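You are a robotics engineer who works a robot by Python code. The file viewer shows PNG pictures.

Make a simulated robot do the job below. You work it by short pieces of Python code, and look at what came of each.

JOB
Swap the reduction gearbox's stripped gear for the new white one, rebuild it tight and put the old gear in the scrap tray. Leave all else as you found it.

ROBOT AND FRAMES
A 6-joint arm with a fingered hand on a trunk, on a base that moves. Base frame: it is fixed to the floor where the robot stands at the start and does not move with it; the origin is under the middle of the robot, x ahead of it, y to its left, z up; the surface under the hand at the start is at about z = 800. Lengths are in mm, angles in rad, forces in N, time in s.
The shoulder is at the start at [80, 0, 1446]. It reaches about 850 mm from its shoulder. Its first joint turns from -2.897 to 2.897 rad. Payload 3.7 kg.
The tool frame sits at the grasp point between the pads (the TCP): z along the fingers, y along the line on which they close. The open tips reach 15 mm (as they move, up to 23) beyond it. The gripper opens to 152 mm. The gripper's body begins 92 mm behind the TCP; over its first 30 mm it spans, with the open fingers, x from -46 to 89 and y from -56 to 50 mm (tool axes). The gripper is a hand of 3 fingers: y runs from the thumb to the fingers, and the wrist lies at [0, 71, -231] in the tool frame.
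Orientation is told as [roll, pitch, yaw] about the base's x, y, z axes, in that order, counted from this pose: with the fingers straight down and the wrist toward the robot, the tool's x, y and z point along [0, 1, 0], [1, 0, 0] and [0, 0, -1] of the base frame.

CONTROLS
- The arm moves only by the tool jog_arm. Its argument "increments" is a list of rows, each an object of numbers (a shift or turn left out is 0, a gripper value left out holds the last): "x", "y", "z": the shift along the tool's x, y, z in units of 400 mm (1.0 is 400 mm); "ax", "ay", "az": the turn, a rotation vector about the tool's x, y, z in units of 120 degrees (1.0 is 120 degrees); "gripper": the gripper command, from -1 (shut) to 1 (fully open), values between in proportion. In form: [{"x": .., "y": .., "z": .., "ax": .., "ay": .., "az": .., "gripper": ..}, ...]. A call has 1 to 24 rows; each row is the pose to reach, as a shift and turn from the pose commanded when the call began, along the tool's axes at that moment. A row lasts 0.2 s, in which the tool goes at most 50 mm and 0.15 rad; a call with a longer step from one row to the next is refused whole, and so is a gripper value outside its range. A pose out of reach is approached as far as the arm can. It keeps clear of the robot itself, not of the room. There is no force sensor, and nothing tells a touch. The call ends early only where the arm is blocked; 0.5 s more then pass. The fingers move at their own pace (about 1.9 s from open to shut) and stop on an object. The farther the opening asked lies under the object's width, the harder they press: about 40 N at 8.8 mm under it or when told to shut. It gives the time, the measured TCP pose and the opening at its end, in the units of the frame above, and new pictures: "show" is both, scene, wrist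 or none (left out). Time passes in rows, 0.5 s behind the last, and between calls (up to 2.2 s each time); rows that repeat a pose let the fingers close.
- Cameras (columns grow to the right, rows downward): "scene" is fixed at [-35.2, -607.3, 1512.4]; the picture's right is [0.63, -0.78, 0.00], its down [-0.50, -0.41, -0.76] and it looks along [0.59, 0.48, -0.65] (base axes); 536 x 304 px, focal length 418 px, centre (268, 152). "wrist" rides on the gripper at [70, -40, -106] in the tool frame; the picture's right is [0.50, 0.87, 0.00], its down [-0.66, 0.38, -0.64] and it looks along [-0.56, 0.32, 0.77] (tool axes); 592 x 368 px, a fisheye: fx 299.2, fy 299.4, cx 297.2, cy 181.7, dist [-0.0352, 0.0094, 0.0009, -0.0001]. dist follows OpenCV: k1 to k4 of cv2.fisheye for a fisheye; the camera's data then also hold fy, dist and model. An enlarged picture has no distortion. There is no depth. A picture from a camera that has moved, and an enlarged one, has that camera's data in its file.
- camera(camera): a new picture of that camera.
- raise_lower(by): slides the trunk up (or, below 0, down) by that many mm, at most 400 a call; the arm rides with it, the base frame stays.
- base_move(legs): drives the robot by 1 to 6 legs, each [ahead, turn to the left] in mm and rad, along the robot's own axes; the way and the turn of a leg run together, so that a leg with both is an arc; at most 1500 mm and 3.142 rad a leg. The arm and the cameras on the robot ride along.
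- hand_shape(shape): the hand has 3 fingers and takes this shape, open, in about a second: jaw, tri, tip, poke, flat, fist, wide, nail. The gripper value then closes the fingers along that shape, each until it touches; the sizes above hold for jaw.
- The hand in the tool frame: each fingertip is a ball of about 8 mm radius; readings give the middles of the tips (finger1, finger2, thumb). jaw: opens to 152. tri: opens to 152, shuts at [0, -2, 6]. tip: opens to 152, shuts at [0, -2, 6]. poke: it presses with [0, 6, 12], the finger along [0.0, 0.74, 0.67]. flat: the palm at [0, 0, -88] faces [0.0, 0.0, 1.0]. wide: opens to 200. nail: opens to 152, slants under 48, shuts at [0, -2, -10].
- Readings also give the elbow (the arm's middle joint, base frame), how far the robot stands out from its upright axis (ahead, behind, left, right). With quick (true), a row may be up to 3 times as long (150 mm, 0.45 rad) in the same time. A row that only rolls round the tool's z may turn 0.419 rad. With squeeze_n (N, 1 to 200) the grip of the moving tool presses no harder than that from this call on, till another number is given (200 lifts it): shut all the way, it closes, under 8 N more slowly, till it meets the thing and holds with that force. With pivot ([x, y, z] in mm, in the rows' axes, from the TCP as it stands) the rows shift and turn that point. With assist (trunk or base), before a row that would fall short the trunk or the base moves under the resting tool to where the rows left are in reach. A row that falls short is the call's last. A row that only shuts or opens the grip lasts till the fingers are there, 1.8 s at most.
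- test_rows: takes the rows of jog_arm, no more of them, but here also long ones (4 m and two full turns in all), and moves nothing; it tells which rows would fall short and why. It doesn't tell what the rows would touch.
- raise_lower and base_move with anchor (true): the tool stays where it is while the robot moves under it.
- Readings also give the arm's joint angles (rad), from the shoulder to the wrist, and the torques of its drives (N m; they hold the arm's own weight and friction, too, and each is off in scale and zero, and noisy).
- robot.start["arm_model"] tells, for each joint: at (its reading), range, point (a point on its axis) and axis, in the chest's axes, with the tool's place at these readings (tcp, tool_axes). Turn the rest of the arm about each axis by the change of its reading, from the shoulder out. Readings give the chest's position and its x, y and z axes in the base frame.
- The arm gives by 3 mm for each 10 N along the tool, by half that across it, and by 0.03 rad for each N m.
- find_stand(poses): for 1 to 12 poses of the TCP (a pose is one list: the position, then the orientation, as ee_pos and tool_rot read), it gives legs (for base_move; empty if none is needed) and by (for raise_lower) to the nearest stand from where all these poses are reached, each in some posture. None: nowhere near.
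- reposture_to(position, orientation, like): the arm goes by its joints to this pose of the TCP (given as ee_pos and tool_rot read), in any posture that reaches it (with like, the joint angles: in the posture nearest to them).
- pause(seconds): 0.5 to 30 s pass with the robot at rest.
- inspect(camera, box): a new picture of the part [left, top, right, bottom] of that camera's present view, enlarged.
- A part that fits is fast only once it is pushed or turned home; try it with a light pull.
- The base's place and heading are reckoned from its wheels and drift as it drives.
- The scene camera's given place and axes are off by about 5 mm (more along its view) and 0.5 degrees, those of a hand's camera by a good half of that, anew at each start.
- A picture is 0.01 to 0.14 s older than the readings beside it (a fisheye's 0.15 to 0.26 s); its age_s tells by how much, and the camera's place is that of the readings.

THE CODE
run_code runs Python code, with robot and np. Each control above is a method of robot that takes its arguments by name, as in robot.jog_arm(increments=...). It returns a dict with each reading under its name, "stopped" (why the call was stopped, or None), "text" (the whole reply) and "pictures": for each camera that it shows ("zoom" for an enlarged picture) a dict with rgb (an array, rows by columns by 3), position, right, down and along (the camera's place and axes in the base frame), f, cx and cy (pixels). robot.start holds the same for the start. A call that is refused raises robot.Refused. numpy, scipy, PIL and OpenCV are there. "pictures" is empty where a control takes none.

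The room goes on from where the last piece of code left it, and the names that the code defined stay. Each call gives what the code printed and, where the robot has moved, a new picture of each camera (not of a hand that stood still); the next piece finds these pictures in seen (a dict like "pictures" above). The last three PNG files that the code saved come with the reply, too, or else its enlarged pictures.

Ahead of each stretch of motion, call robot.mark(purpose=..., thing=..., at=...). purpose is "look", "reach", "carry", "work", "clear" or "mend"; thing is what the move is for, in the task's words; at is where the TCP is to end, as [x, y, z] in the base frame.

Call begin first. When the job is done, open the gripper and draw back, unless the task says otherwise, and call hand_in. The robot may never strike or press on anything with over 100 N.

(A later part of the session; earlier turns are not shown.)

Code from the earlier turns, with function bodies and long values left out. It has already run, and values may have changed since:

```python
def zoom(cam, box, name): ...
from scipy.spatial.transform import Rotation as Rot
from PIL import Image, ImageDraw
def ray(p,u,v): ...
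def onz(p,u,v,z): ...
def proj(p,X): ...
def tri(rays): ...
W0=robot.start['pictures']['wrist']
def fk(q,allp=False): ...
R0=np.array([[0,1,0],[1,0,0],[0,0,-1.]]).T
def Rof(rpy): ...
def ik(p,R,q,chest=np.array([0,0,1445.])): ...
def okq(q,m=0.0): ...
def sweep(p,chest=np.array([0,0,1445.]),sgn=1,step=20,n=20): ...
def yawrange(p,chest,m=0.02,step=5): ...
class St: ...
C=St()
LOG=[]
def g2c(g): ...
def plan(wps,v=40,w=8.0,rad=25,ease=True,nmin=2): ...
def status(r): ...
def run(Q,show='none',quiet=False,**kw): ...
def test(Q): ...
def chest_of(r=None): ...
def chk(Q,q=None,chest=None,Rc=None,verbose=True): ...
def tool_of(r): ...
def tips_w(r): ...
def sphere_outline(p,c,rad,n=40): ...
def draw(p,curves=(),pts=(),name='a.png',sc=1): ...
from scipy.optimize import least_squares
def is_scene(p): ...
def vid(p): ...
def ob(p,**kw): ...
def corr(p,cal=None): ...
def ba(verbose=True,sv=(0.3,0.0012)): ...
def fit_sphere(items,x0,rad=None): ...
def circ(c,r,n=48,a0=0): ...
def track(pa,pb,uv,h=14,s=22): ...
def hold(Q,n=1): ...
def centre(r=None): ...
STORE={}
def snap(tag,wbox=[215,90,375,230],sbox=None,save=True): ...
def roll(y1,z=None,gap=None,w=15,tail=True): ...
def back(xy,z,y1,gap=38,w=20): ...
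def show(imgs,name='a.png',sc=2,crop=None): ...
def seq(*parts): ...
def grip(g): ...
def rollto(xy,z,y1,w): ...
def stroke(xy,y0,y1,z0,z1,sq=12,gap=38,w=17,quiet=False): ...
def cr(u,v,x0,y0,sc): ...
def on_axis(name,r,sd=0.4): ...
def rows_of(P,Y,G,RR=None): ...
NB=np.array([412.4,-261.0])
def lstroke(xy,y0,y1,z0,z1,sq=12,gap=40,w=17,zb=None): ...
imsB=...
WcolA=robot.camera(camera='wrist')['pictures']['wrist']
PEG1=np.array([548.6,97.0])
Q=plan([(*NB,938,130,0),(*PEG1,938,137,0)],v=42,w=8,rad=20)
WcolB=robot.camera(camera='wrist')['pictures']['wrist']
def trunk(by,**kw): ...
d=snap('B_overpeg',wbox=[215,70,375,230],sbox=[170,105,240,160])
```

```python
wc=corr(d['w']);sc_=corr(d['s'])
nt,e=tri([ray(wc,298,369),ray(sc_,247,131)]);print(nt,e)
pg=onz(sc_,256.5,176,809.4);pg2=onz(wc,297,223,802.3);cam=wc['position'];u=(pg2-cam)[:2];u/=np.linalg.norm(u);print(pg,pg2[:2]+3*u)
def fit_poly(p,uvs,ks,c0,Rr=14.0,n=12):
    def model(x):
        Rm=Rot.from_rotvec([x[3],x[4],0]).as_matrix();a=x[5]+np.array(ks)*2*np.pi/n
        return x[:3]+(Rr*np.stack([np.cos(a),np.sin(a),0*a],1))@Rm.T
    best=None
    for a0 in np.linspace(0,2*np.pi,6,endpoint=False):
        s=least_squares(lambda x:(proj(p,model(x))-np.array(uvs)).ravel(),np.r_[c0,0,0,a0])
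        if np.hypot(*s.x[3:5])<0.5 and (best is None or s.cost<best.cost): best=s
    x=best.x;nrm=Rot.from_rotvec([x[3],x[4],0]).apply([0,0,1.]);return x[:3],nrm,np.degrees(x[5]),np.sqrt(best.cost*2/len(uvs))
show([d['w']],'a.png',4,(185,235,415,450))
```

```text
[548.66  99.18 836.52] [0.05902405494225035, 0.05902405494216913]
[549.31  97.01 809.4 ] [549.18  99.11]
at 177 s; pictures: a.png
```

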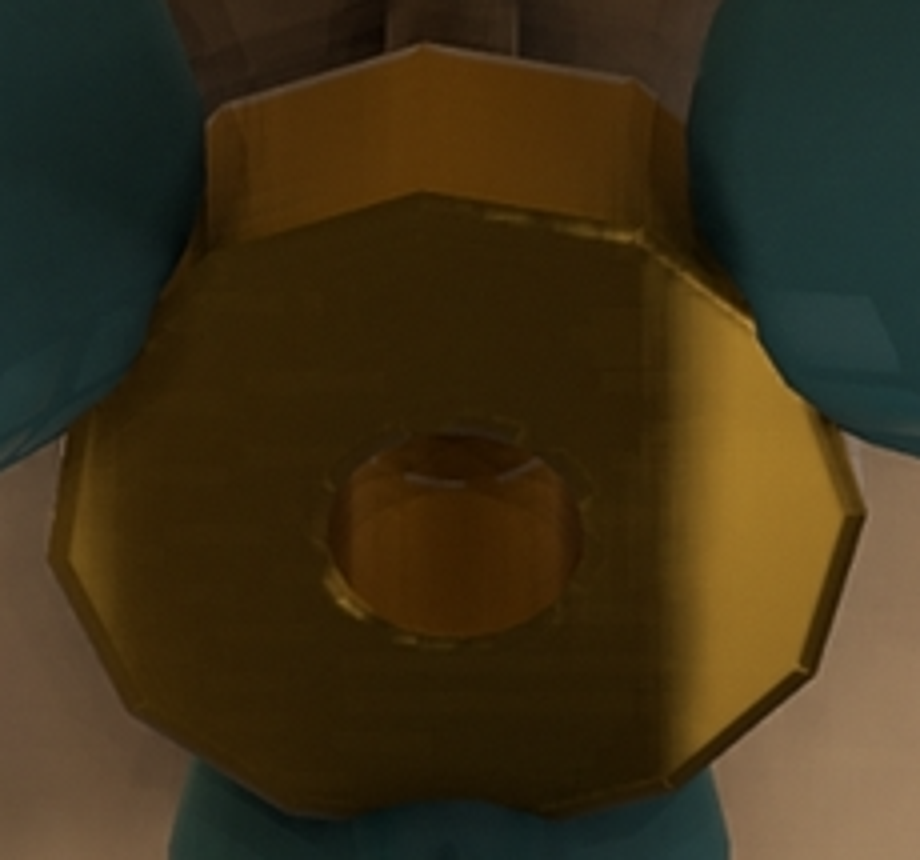

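```python
uv=[cr(*x,185,235,4) for x in [(424,192),(641,234),(863,515),(812,675),(675,790),(132,710),(48,557)]]
c,nrm,a0,res=fit_poly(wc,uv,[0,-1,-3,-4,-5,-8,-9],nt);print(c,nrm,np.degrees(np.arccos(nrm[2])),res)
pegt,e=tri([ray(sc_,256.5,176),(np.r_[pg2[:2]+3*u,900],np.array([0,0,-1.]))]);print(pegt,e)
hub=nt-13*nrm;print('hub',hub)
```

```text
[548.85 100.26 835.15] [0.01 0.01 1.  ] 0.6658699431571368 0.5739695481277773
[549.74  98.65 808.22] [0.7196570095279546, 0.7196570095281128]
hub [548.58  99.05 823.52]
at 177 s; pictures: none, as the robot has not moved
```

```python
PEG1=np.array([549.2,96.7])
r=run([[*PEG1,z,137,0] for z in (835,828,823,820.5,820.5)])
d=snap('B_onpeg',wbox=[215,70,375,230],sbox=[170,105,240,160])
```

```text
t 178.7 pos [549.2, 96.1, 821.6] rot [ -0.17   0.17 136.77] gap 22.0 stopped None | err [ 0.  -0.6  1.1]
  tips [[16.9, 8.7, 6.0], [-16.1, 10.2, 6.8], [-0.2, -19.6, 5.8]] q [-0.335, 0.447, 0.0, 1.117, -0.644, -1.26, -1.943] tq [-2.53, 13.29, -1.44, 6.18, -0.46, 0.06, 0.27] chest [-0.1, 0.0, 1381.5]
at 179 s; pictures: scene, wrist, a.png, b.png
```

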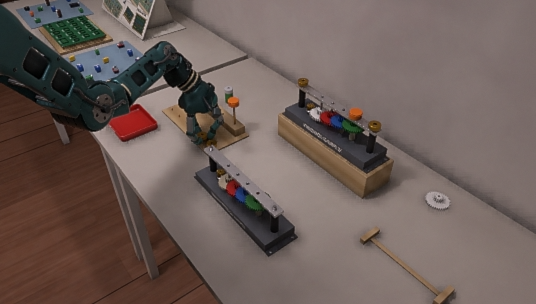

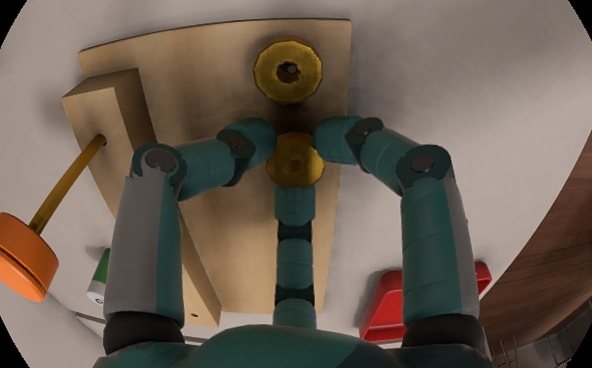

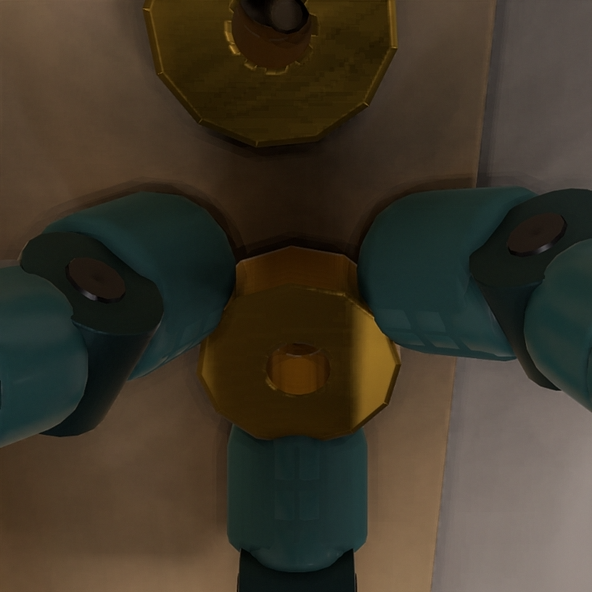

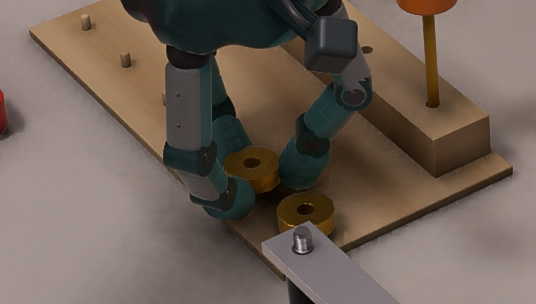

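```python
NUTB_PARK=dict(xy=PEG1.copy(),z=820.5,yaw=137)
def bright(a,g=0.55): return (255*(a/255.)**g).astype(np.uint8)
Image.fromarray(bright(WcolA['rgb'][:,330:])).resize((262*3,368*3),Image.BICUBIC).save('a.png')
Image.fromarray(bright(WcolB['rgb'][:,330:])).resize((262*3,368*3),Image.BICUBIC).save('b.png')
Image.fromarray(bright(W0['rgb'][:,:200])).resize((200*3,368*3),Image.BICUBIC).save('c.png')
```

```text
at 179 s; pictures: a.png, b.png, c.png
```

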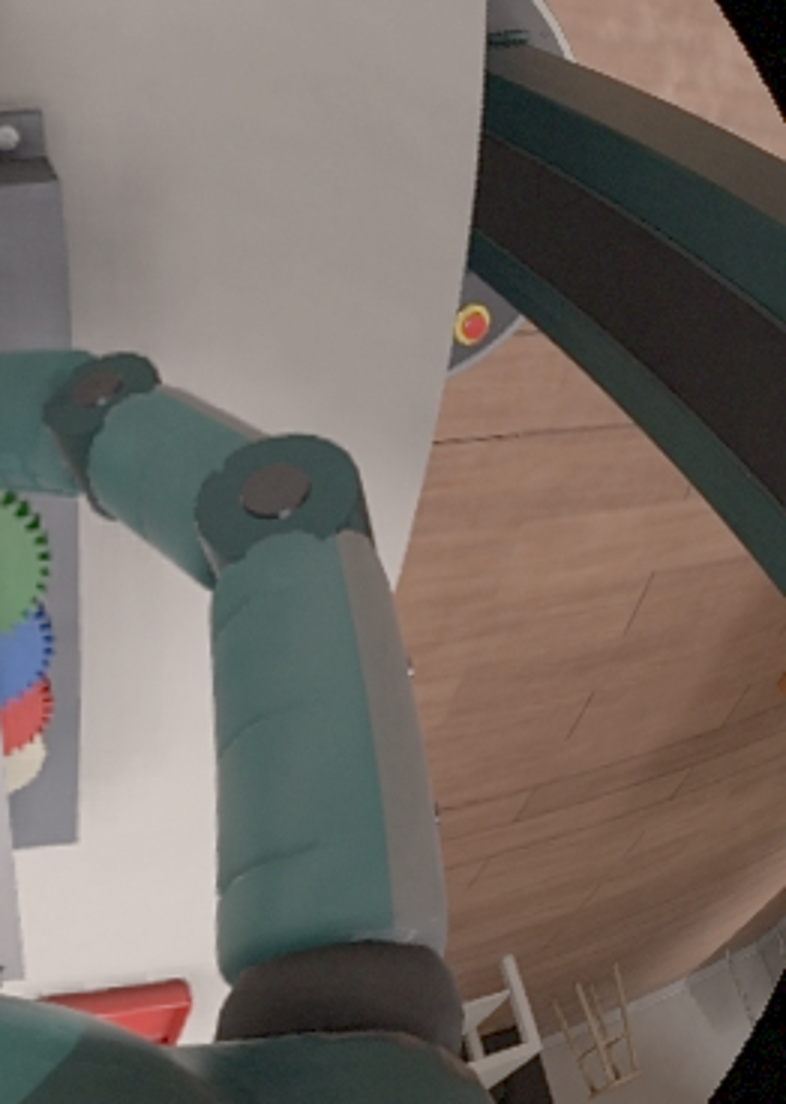

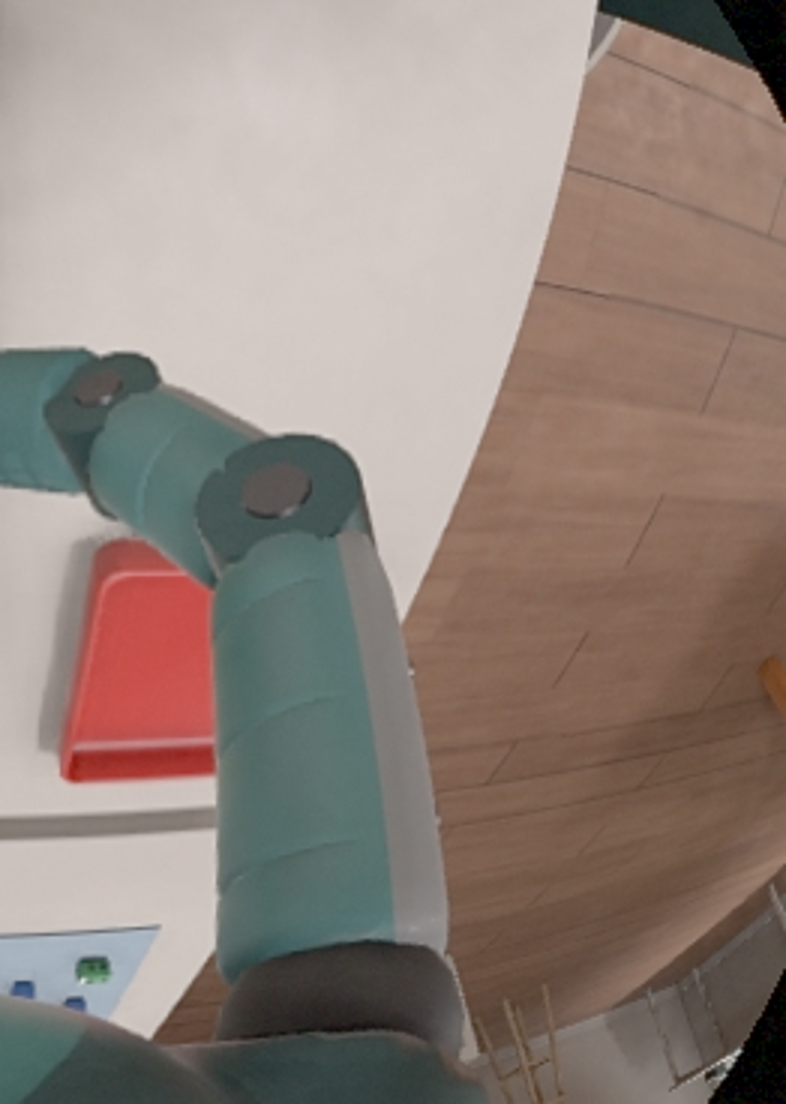

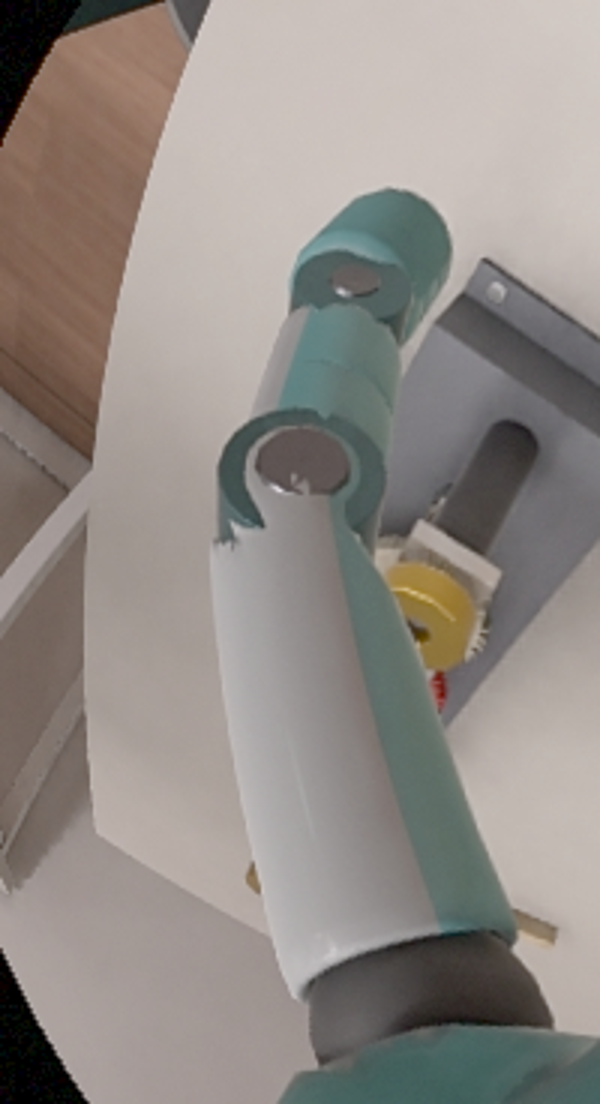

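```python
def az(p,u,v):
    o,d_=ray(corr(p),u,v);return o[:2],np.degrees(np.arctan2(d_[1],d_[0]))
A=[az(WcolA,*cr(u,v,330,0,3)) for u,v in [(600,385),(750,550),(700,440),(700,250),(700,185),(700,115)]]
B=[az(WcolB,*cr(u,v,330,0,3)) for u,v in [(640,25),(740,62)]]
Cc=[az(W0,*cr(u,v,0,0,3)) for u,v in [(70,35),(150,5)]]
print(A,B,Cc)
def isect(a,b):
    da=np.array([np.cos(np.radians(a[1])),np.sin(np.radians(a[1]))]);db=np.array([np.cos(np.radians(b[1])),np.sin(np.radians(b[1]))])
    t=np.linalg.solve(np.c_[da,-db],b[0]-a[0]);return a[0]+t[0]*da
print('left front edge',isect(A[1],B[1]))
for a in A: print(isect(a,(np.array([0,0.]),0)))
for a in Cc+B: print('x=-50..',a[0][1]+np.tan(np.radians(a[1]))*(-50-a[0][0]))
print('table corner',onz(corr(W0),*cr(97,833,0,0,3),799))
for uv in [(485,50),(445,390),(400,590)]: print('edge',onz(corr(WcolA),*cr(*uv,330,0,3),799))
for z in (200,300): print('estop',onz(corr(WcolA),*cr(472,325,330,0,3),z))
print(robot.find_stand(poses=[[737,-489,822,0,0,2.3]])['text'])
print(robot.find_stand(poses=[[737,-489,822,0,0,2.3],[517,-510,835,0,0,1.87]])['text'])
print(robot.find_stand(poses=[[517,-510,835,0,0,1.87]])['text'])
```

```text
[(array([ 382.24, -336.19]), np.float64(136.14103069844228)), (array([ 382.24, -336.19]), np.float64(136.27503241242437)), (array([ 382.24, -336.19]), np.float64(138.74577511189315)), (array([ 382.24, -336.19]), np.float64(149.86576923532135)), (array([ 382.24, -336.19]), np.float64(154.27219300250175)), (array([ 382.24, -336.19]), np.float64(159.3121039538447))] [(array([527.65,  18.32]), np.float64(170.71366568691246)), (array([527.65,  18.32]), np.float64(170.82903035577434))] [(array([492.72, 141.27]), np.float64(-155.5539841331862)), (array([492.72, 141.27]), np.float64(-155.73611240030485))]
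left front edge [-93.2  118.55]
[32.39  0.  ]
[30.75 -0.  ]
[-1.05 -0.  ]
[-196.91    0.  ]
[-315.43   -0.  ]
[-508.02    0.  ]
x=-50.. -105.44914298610334
x=-50.. -103.37047044883857
x=-50.. 112.76795925474953
x=-50.. 111.57415396680285
table corner [ 153.02 -655.68  799.  ]
edge [ 238.95 -274.97  799.  ]
edge [ 259.89 -166.46  799.  ]
edge [275.12 -79.74 799.  ]
estop [-112.47  214.75  200.  ]
estop [-52.05 147.46 300.  ]
legs: [[0.0, -0.785], [318.2, 0.0], [0.0, 0.785]]
by: -200.0
legs: [[0.0, -0.785], [318.2, 0.0], [0.0, 0.785]]
by: -200.0
legs: [[0.0, -0.785], [212.1, 0.0], [0.0, 0.785]]
by: -100.0
at 179 s; pictures: scene, wrist
```

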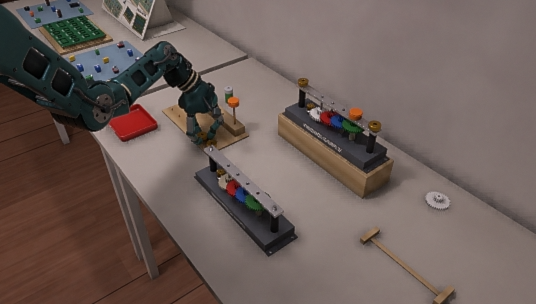

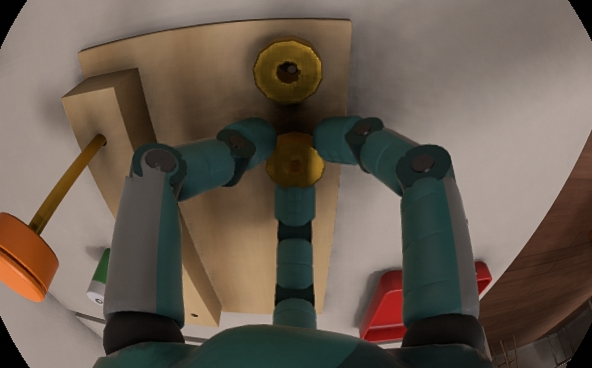

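```python
AXD=np.array([464.2-412.2,-30.3+259.4]);AXD/=np.linalg.norm(AXD);NRM=np.array([AXD[1],-AXD[0]]);AXANG=np.degrees(np.arctan2(AXD[1],AXD[0]));print(AXANG,NRM)
PC=np.array([438.1,-146.3]);PG=PC+7.5*NRM;YP=AXANG+30
robot.mark(purpose='clear',thing='right thumb nut',at=[*PEG1,860])
r=run(grip(38),quiet=True)
Q=hold(plan([(*PEG1,865,137,40),(525,50,935,130,48),(455,-125,935,110,58),(*PG,920,YP,58)],v=42,w=8,rad=25),2)
print(chk(Q,verbose=False)[0],len(Q))
robot.mark(purpose='reach',thing='top plate of the gearbox',at=[*PG,893])
r=run(Q)
d=snap('P_over',wbox=[130,0,460,330],sbox=[195,135,305,235])
```

```text
77.2119491090416 [ 0.98 -0.22]
True 12
t 182.9 pos [445.3, -147.7, 921.1] rot [  0.06  -0.06 107.03] gap 57.7 stopped None | err [-0.11  0.26  1.1 ]
  tips [[32.6, 18.9, 6.0], [-32.3, 19.7, 6.1], [0.0, -36.9, 6.1]] q [0.229, 0.215, 0.0, 1.859, -0.592, -1.658, -2.279] tq [-3.26, 10.65, -1.64, 5.13, -0.45, 0.3, 0.28] chest [-0.3, 0.0, 1381.5]
at 183 s; pictures: scene, wrist, a.png, b.png
```

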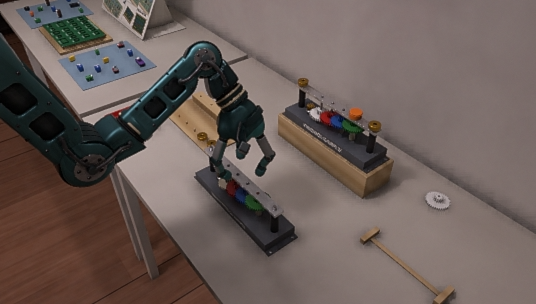

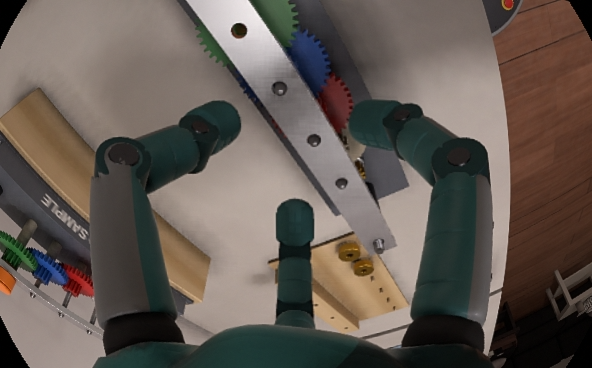

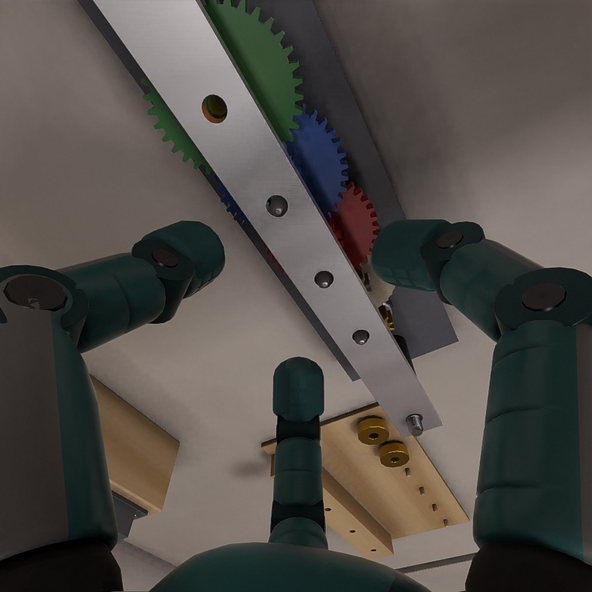

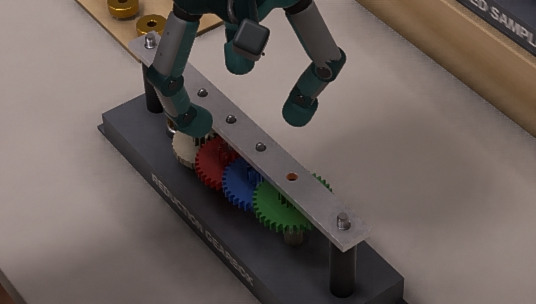

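```python
STORE['P_h4']=dict(w=zoom('wrist',[195,0,305,110],'c.png'),r=C.last)
STORE['P_over_full']=dict(w=robot.camera(camera='wrist')['pictures']['wrist'],r=C.last)
STORE['P_over_s']=dict(s1=robot.inspect(camera='scene',box=[195,135,275,200])['pictures']['zoom'],s2=robot.inspect(camera='scene',box=[225,175,305,235])['pictures']['zoom'])
Q=seq(lambda:hold(plan([(*PG,893,YP,56)],v=11),1),lambda:grip(0))
r=run(Q,squeeze_n=12);print(centre())
d=snap('P_grip',wbox=[170,20,420,270],sbox=[205,150,285,215])
```

```text
t 185.5 pos [446.6, -147.8, 893.3] rot [  0.     0.11 107.26] gap 24.9 stopped None | err [1.19 0.16 0.3 ]
  tips [[24.4, 14.7, 5.9], [-20.1, 10.7, 6.1], [-0.5, -18.5, 7.7]] q [0.229, 0.192, 0.0, 1.784, -0.59, -1.574, -2.224] tq [-2.44, 9.15, -1.46, 4.88, -0.16, -0.26, 0.1] chest [0.1, -1.3, 1381.5]
(array([ 442.42, -143.95]), np.float64(23.66490540500958), array([887.37, 887.18, 885.64]))
at 185 s; pictures: scene, wrist, c.png, a.png, b.png
```

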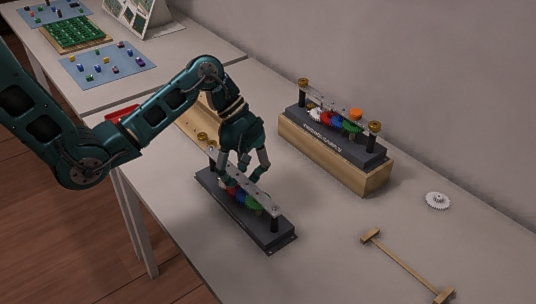

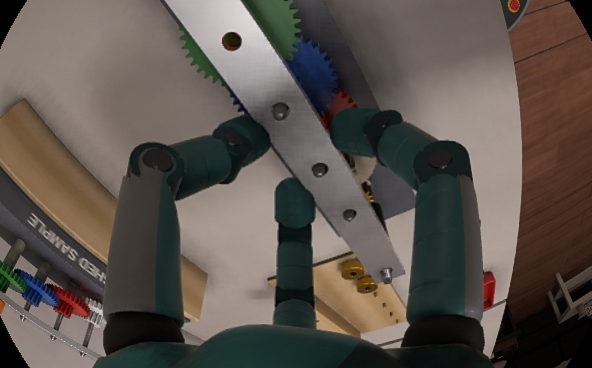

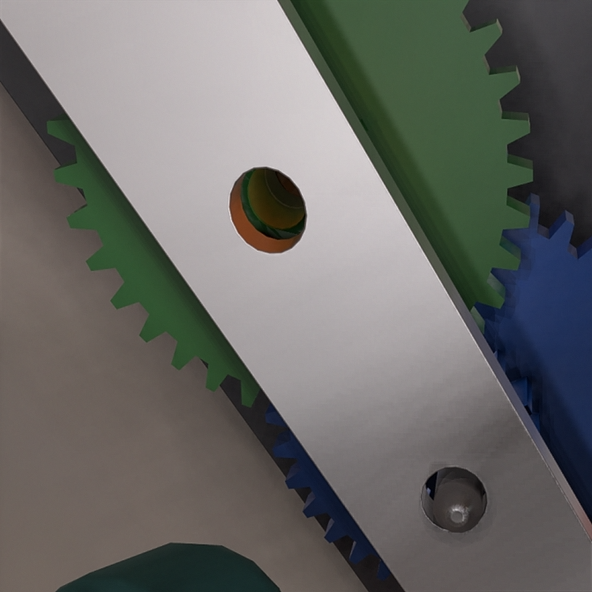

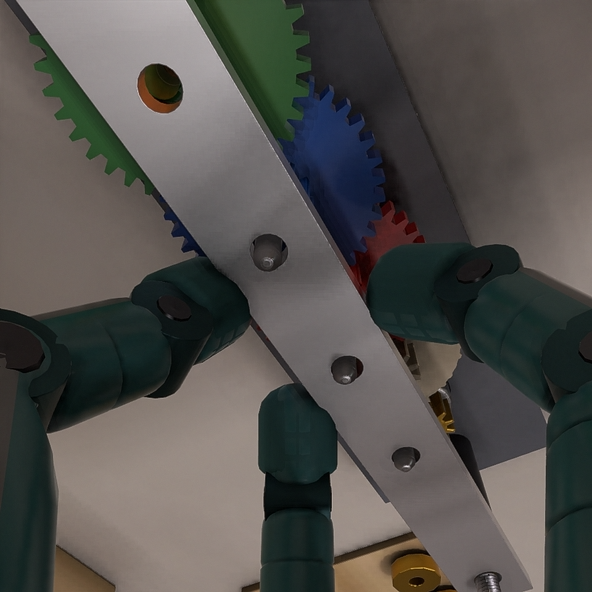

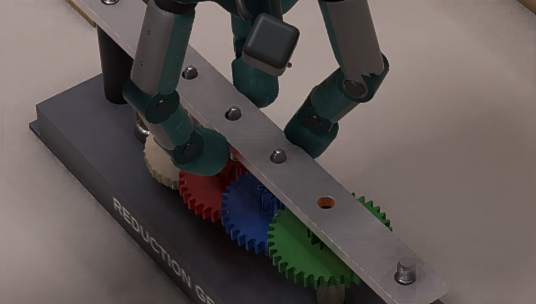

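```python
STORE['P_grip_full']=dict(w=robot.camera(camera='wrist')['pictures']['wrist'],r=C.last)
robot.mark(purpose='carry',thing='top plate of the gearbox',at=[*PG,920])
r=run([[*PG,z,YP,0] for z in (895,898,902,907,913,918,920,920)]);print(centre())
d=snap('P_up',wbox=[170,20,420,270],sbox=[195,125,305,225])
```

```text
t 187.6 pos [445.7, -148.0, 919.7] rot [  0.11   0.06 107.26] gap 16.1 stopped None | err [ 0.29 -0.04 -0.3 ]
  tips [[26.0, 15.3, 6.7], [-10.0, 5.9, 3.1], [-0.1, -10.4, 6.5]] q [0.229, 0.216, 0.0, 1.855, -0.592, -1.655, -2.279] tq [-2.08, 10.53, -1.26, 6.01, -0.32, 0.44, 0.31] chest [-0.4, -0.9, 1381.5]
(array([ 435.11, -144.64]), np.float64(19.11708832919616), array([913.04, 916.57, 913.21]))
at 188 s; pictures: scene, wrist, a.png, b.png
```

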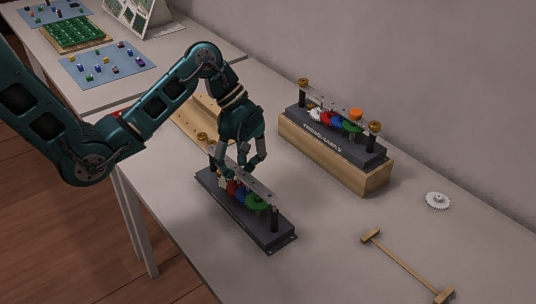

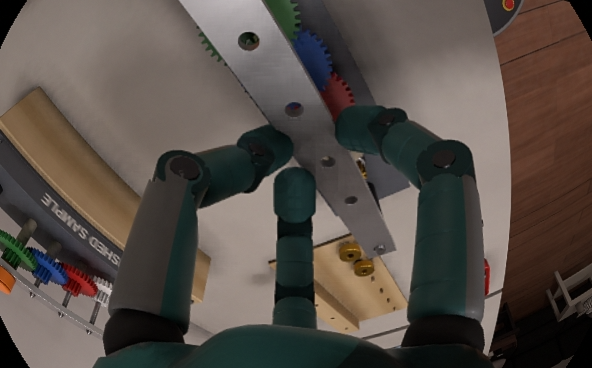

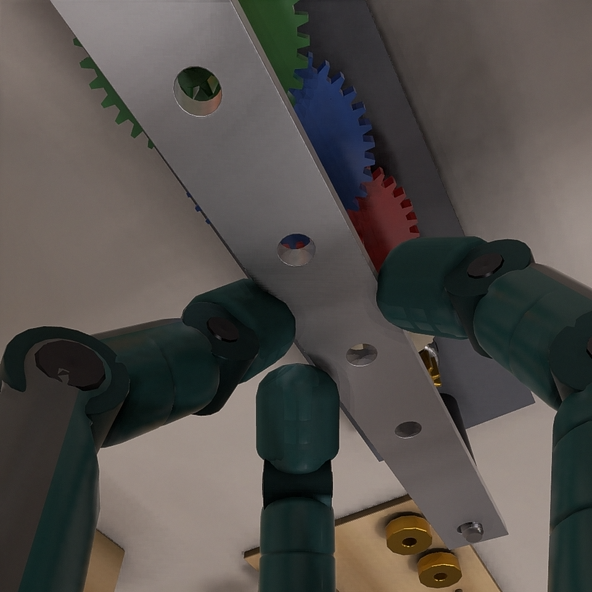

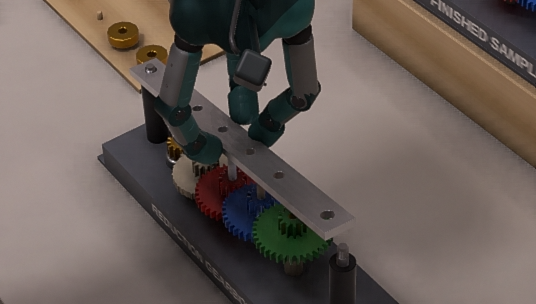

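```python
w=d['w'];s=d['s']
zt=zoom('wrist',[330,200,420,280],'c.png');zu=zoom('scene',[200,135,260,180],'b.png')
show([w],'a.png',2)
```

```text
at 188 s; pictures: c.png, b.png, a.png
```

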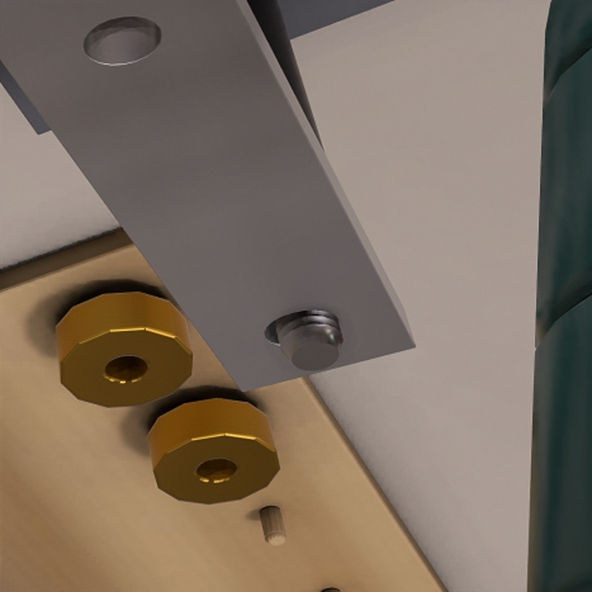

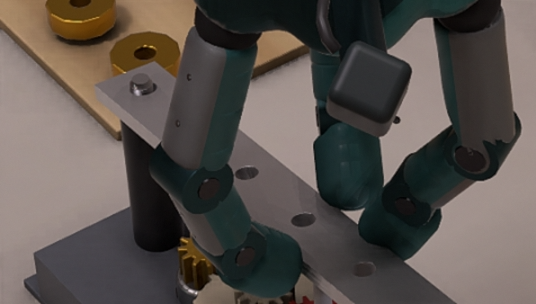

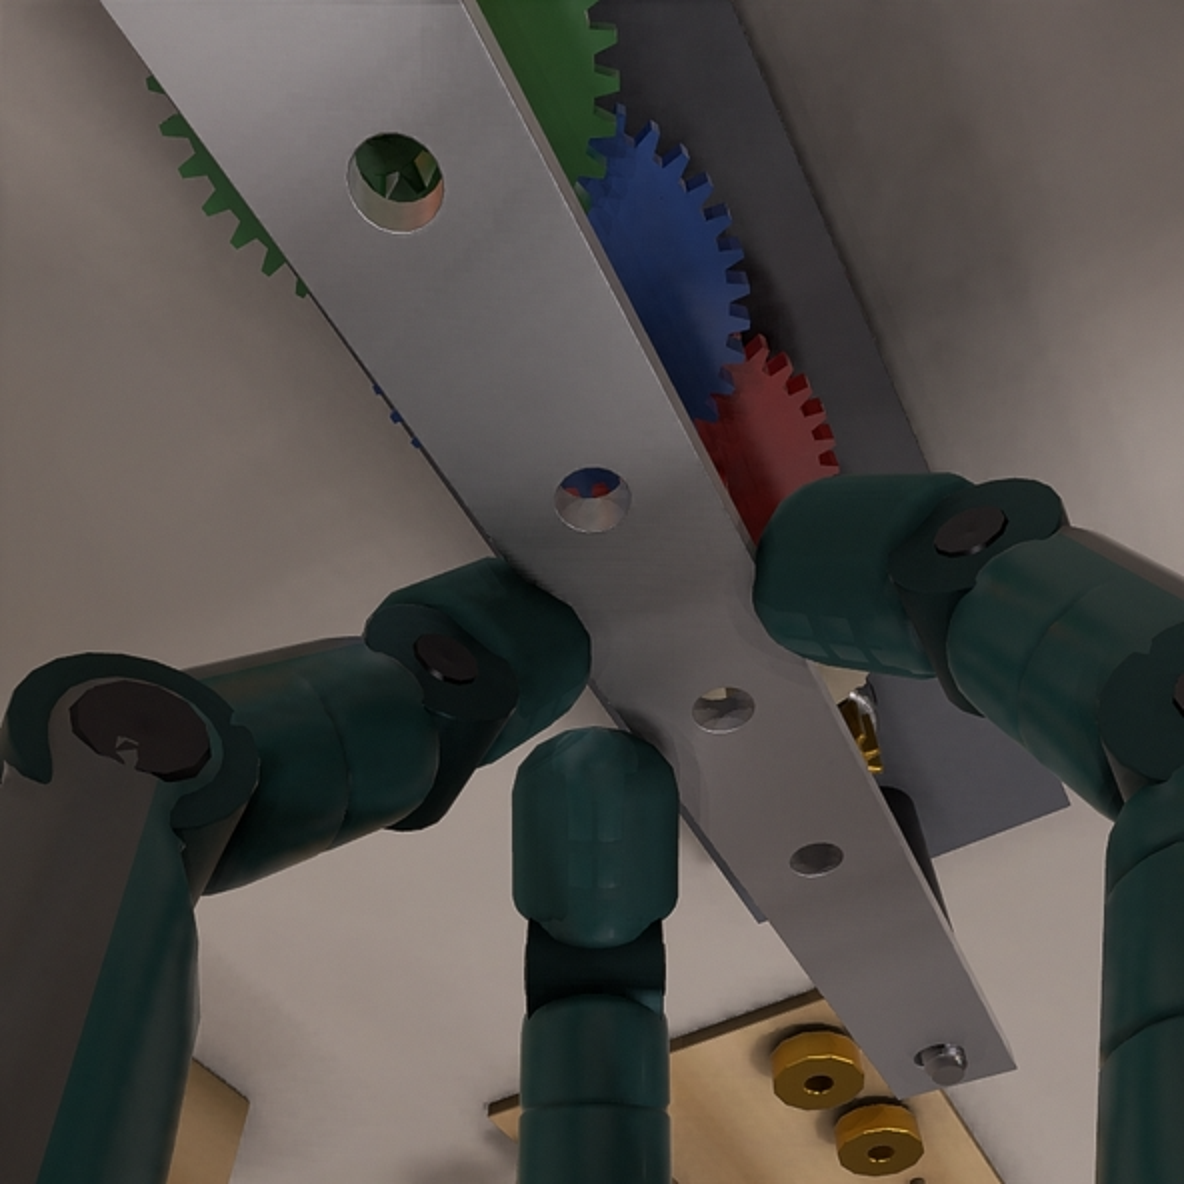

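```python
PLM=dict(hA=(117,0,0),h1=(46.2,0,0),h2=(10.2,0,0),h3=(-25.8,0,0),h4=(-61.8,0,0),hB=(-117,0,0),cAn=(131,12,0),cAf=(131,-12,0),cBn=(-131,12,0),cBf=(-131,-12,0))
def fit_body(model,items,x0,free=None):
    def f(x):
        R=Rot.from_euler('xyz',x[3:]).as_matrix();res=[]
        for p,dct in items:
            pc=corr(p)
            for n,uv in dct.items(): res+=list(proj(pc,x[:3]+R@np.array(model[n],float))[0]-np.array(uv))
        return np.array(res)
    s=least_squares(f,x0,x_scale=[1,1,1,.01,.01,.01]);return s.x,s.fun
x,res=fit_body(PLM,[(w,dict(h4=cr(396,183,0,0,2),h3=cr(592,499,0,0,2),h2=cr(723,709,0,0,2),h1=cr(816,858,0,0,2))),(zt,dict(hA=(303,329),cAn=(415,347),cAf=(243,392),h1=(122,42))),
   (s,dict(hB=(327,214),h4=(279,175),h3=(249,152),h2=(222,129),h1=(197,108),cBn=(333,233),cBf=(357,216)))],np.r_[438,-145,905,0,0.1,np.radians(77)])
print(x[:3],np.degrees(x[3:]),np.round(res,1))
Rp=Rot.from_euler('xyz',x[3:]).as_matrix()
print('tips in plate frame',(tips_w(C.last)-x[:3])@Rp,'TCP',(np.array(C.last['ee_pos'])-x[:3])@Rp)
print('holeA',x[:3]+Rp@np.array(PLM['hA']),'holeB',x[:3]+Rp@np.array(PLM['hB']))
g=STORE['P_grip']
x0_,res=fit_body(PLM,[(g['w'],dict(h4=(160,88),h3=(269,251),h2=(347,369),h1=(405,458),cAn=(527,585))),(g['s'],dict(h4=(326,202),h3=(278,157),h2=(233,114),h1=(190,74),hB=(406,274)))],np.r_[438,-145,887,0,0.,np.radians(77)])
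print(x0_[:3],np.degrees(x0_[3:]),np.round(res,1));Rp0=Rot.from_euler('xyz',x0_[3:]).as_matrix();print((tips_w(g['r'])-x0_[:3])@Rp0)
```

```text
[ 434.13 -142.72  909.46] [ 0.88  9.2  74.79] [-1.3  0.4 -0.1  0.8  0.1  0.9  0.4  1.1 -1.2 -1.1  2.  -0.2 -0.7  0.9  0.6 -0.4  1.4  0.6  1.4  0.5  2.4 -0.   2.1  0.8  1.4  0.8 -7.2  0.1 -0.3  1.2]
tips in plate frame [[ -3.66  17.66   2.76]
 [  7.04 -17.68   8.62]
 [-11.25 -18.17   2.26]] TCP [ -3.67 -12.39   9.97]
holeA [464.44 -31.27 890.75] holeB [ 403.83 -254.17  928.17]
[ 436.5  -146.13  887.79] [-7.35  0.81 76.83] [-0.5 -0.7  0.1  1.9 -0.1  1.4 -0.   0.2  1.4 -0.7  0.3  0.2  1.   0.7  1.1  1.4  1.3  1.1 -2.5  0.9]
[[  0.99  18.17   1.93]
 [ 20.08 -21.91  -3.16]
 [-15.01 -19.55  -4.91]]
at 188 s; pictures: none, as the robot has not moved
```

```python
def run_R(poses,quiet=False,**kw):
    rows=[]
    for p,R,g in poses:
        d=C.R.T@(np.array(p)-C.p)/400;rv=Rot.from_matrix(C.R.T@R).as_rotvec()/np.radians(120)
        rows.append(dict(x=float(d[0]),y=float(d[1]),z=float(d[2]),ax=float(rv[0]),ay=float(rv[1]),az=float(rv[2]),gripper=g2c(g)))
    r=robot.jog_arm(increments=rows,**kw)
    C.p=np.array(poses[-1][0],float);C.R=poses[-1][1];C.gap=poses[-1][2]
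    y=np.degrees(Rot.from_matrix(C.R@R0.T).as_euler('xyz')[2]);C.yaw=y+360*np.round((C.yaw-y)/360);C.last=r;LOG.append({k:v for k,v in r.items() if k!='pictures'})
    if r['stopped']: print(r['text']);raise RuntimeError('stopped')
    if not quiet: status(r)
    return r
def hand_for(body_now,body_new,hand=None):
    (p0,Rb0),(p1,Rb1)=body_now,body_new;hp,hR=hand or (C.p,C.R)
    D=Rb1@Rb0.T;return p1+D@(hp-p0),D@hR
def plate_at(A,roll,pitch,yaw):
    R=Rot.from_euler('xyz',np.radians([roll,pitch,yaw])).as_matrix();return np.array(A)-R@np.array(PLM['hA'],float),R
now=(x[:3],Rp);H_=(C.p.copy(),C.R.copy())
keys=[((464.4,-31.1,890.6),0.9,8.8,75.6),((464.3,-30.9,890.2),0.9,7.8,76.8),((464.2,-30.7,889.7),0.9,6.2,77.2),((464.2,-30.6,889.2),0.9,4.7,77.2),((464.2,-30.6,889),0.9,4.0,77.2),((464.2,-30.6,889),0.9,4.0,77.2)]
poses=[(*hand_for(now,plate_at(*k),H_),0) for k in keys];print([p[0] for p in poses])
robot.mark(purpose='mend',thing='top plate: set it back to grip it lower',at=[float(v) for v in poses[-1][0]])
r=run_R(poses)
d=snap('P_back',wbox=[170,20,420,270],sbox=[195,125,305,225])
```

```text
[array([ 446.98, -148.24,  919.02]), array([ 449.23, -148.85,  916.56]), array([ 449.8 , -149.42,  912.75]), array([ 449.68, -149.87,  909.13]), array([ 449.63, -150.1 ,  907.46]), array([ 449.63, -150.1 ,  907.46])]
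t 189.3 pos [449.1, -150.1, 908.6] rot [ -2.81  -4.24 109.72] gap 16.2 stopped None | err [-0.53  0.    1.14]
  tips [[26.0, 15.3, 6.7], [-8.5, 4.4, 1.7], [0.2, -8.0, 5.9]] q [0.295, 0.215, 0.0, 1.827, -0.466, -1.602, -2.309] tq [-2.93, 9.92, -1.42, 5.93, -0.21, 0.14, 0.16] chest [-0.3, -1.0, 1381.5]
at 189 s; pictures: scene, wrist, a.png, b.png
```

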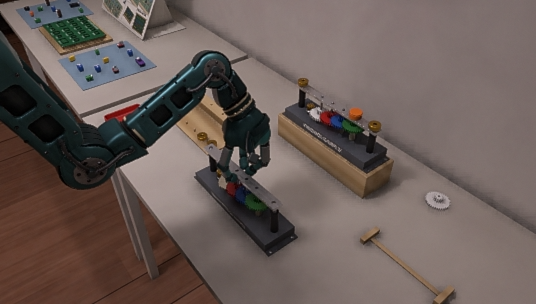

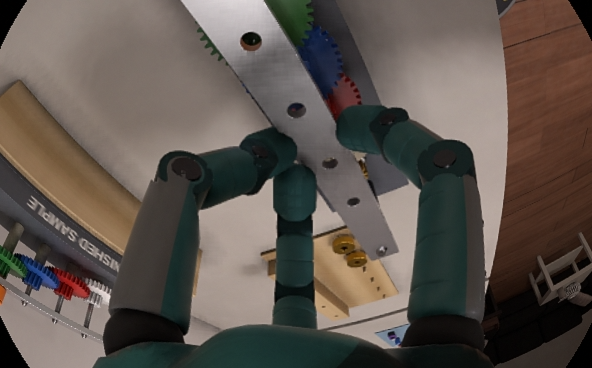

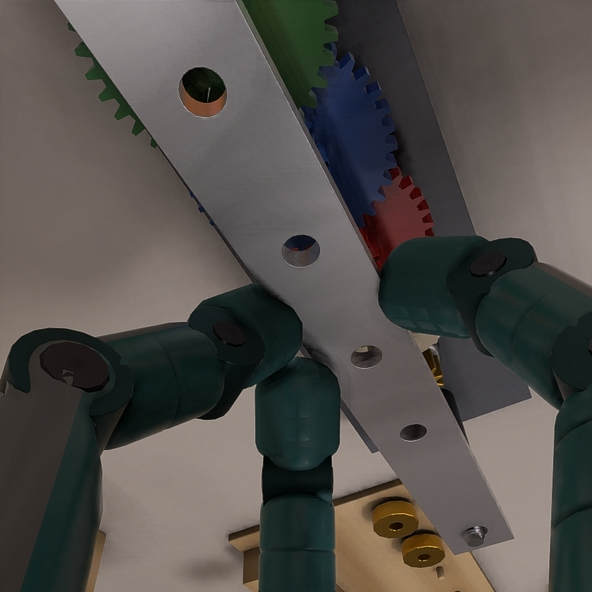

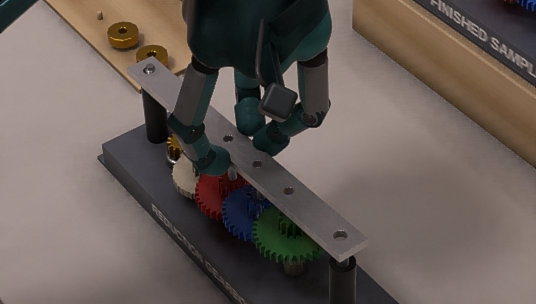

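```python
w=d['w'];s=d['s']
x,res=fit_body(PLM,[(w,dict(h4=(203,92),h3=(300,250),h2=(366,356),h1=(413,432),cAn=(513,538),cAf=(455,555))),
   (s,dict(hB=(340,235),h4=(288,191),h3=(257,164),h2=(228,139),cBf=(368,241),cBn=(341,257),cAn=(128,65),cAf=(152,56)))],np.r_[438,-145,900,0,0.1,np.radians(77)])
print(x[:3],np.degrees(x[3:]),np.round(res,1))
Rp=Rot.from_euler('xyz',x[3:]).as_matrix()
print('tips in plate frame',(tips_w(C.last)-x[:3])@Rp)
print('holeA',x[:3]+Rp@np.array(PLM['hA']),'holeB',x[:3]+Rp@np.array(PLM['hB']))
zu=zoom('scene',[240,180,300,225],'b.png');zt=zoom('wrist',[335,200,425,280],'a.png')
```

```text
[ 436.68 -142.84  897.83] [ 0.53  3.15 77.23] [-1.8 -0.2 -0.8 -0.1 -1.1 -0.1 -0.9 -0.   1.2  1.2 -0.9  0.3 -1.9  1.  -0.8  0.7 -0.8  0.7 -1.2  0.1 -1.9 -1.6 -3.9 -0.7 -3.4  2.8 -0.8 -0. ]
tips in plate frame [[ -4.96  16.46   3.54]
 [  3.5  -18.45  10.2 ]
 [-10.87 -17.81   3.87]]
holeA [462.51 -28.9  891.4 ] holeB [ 410.85 -256.77  904.25]
at 189 s; pictures: b.png, a.png
```

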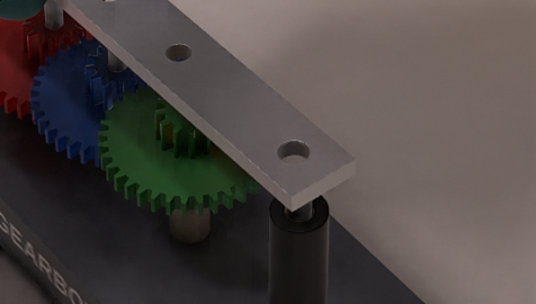

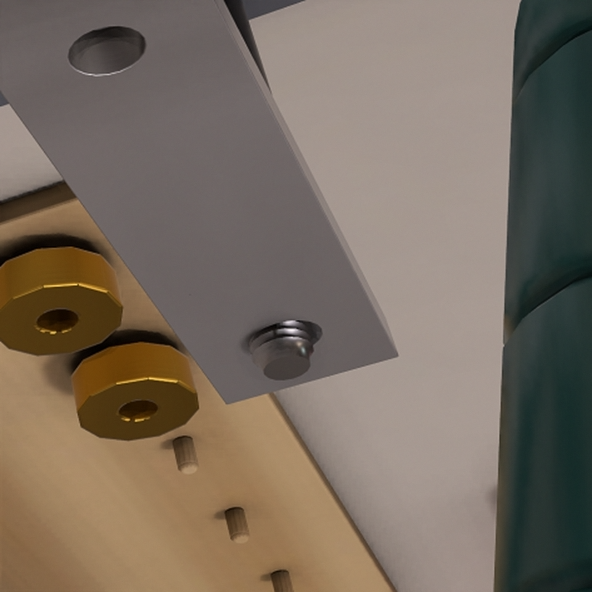

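```python
now=(x[:3],Rp);H_=(C.p.copy(),C.R.copy())
keys=[((463.8,-30.0,891),0.5,3.0,77.2),((463.9,-30.2,890.3),0.5,2.3,77.2),((463.9,-30.2,889.3),0.5,1.5,77.2),((463.9,-30.2,888),0.5,0.7,77.2),((463.9,-30.2,886.9),0.5,0,77.2),((463.9,-30.2,886.9),0.5,0,77.2)]
poses=[(*hand_for(now,plate_at(*k),H_),0) for k in keys]
r=run_R(poses)
d=snap('P_back2',wbox=[170,20,420,270],sbox=[195,125,305,225])
```

```text
t 191.0 pos [451.6, -151.6, 902.5] rot [ -4.47  -6.82 109.78] gap 18.2 stopped None | err [0.8  0.47 6.2 ]
  tips [[26.2, 14.6, 6.4], [-8.5, 4.4, 1.7], [0.2, -8.0, 5.9]] q [0.335, 0.223, 0.0, 1.796, -0.398, -1.581, -2.313] tq [-1.86, 6.81, -1.57, 2.61, -0.13, 0.13, 0.23] chest [-0.1, 2.0, 1382.2]
at 191 s; pictures: scene, wrist, a.png, b.png
```

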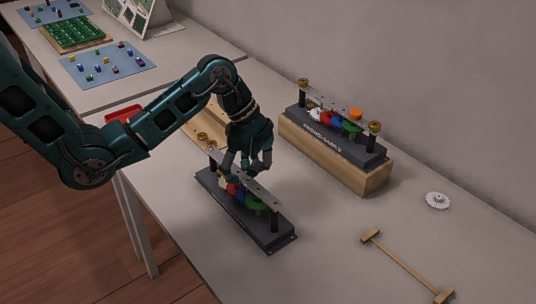

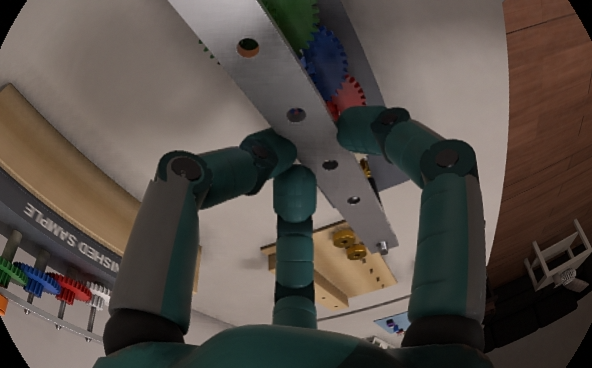

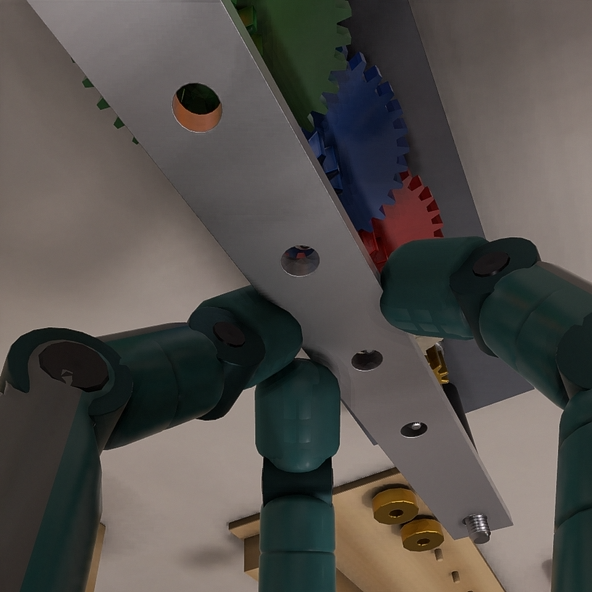

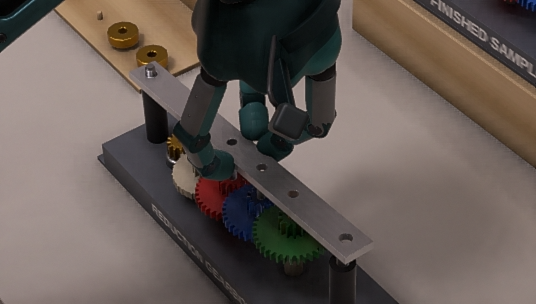

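```python
w=d['w'];s=d['s']
zu2=zoom('scene',[240,180,300,225],'x.png')
x,res=fit_body(PLM,[(w,dict(h4=(197,107),h3=(300,260),h2=(367,359),h1=(414,430),cAn=(512,525),cAf=(455,539))),
   (s,dict(hB=(346,237),h4=(294,194),h3=(262,167),h2=(232,142),cBf=(374,243),cBn=(347,260)))],np.r_[438,-145,900,0,0.1,np.radians(77)])
print(x[:3],np.degrees(x[3:]),np.round(res,1))
Rp=Rot.from_euler('xyz',x[3:]).as_matrix()
print('holeA',x[:3]+Rp@np.array(PLM['hA']),'holeB',x[:3]+Rp@np.array(PLM['hB']))
zc2=corr(zu2)
draw(zc2,[proj(zc2,circ([412.2,-259.4,z_],r_)) for z_,r_ in [(882.7,9),(895,4)]]+[proj(zc2,circ(x[:3]+Rp@np.array(PLM['hB']),4.8))],[],'a.png',2)
show([STORE['P_over_s']['s2']],'b.png',2)
```

```text
[ 439.29 -145.04  894.28] [ 2.14  3.12 78.  ] [-0.5  0.2 -0.8 -0.6 -0.8 -0.2 -0.6 -1.3  1.9  0.2 -0.7  1.2 -0.9  0.9 -0.7  0.2 -0.4  0.6 -0.4  0.2 -1.  -1.5 -2.4 -2.1]
holeA [463.58 -30.76 887.91] holeB [ 415.   -259.31  900.66]
at 191 s; pictures: x.png, a.png, b.png
```

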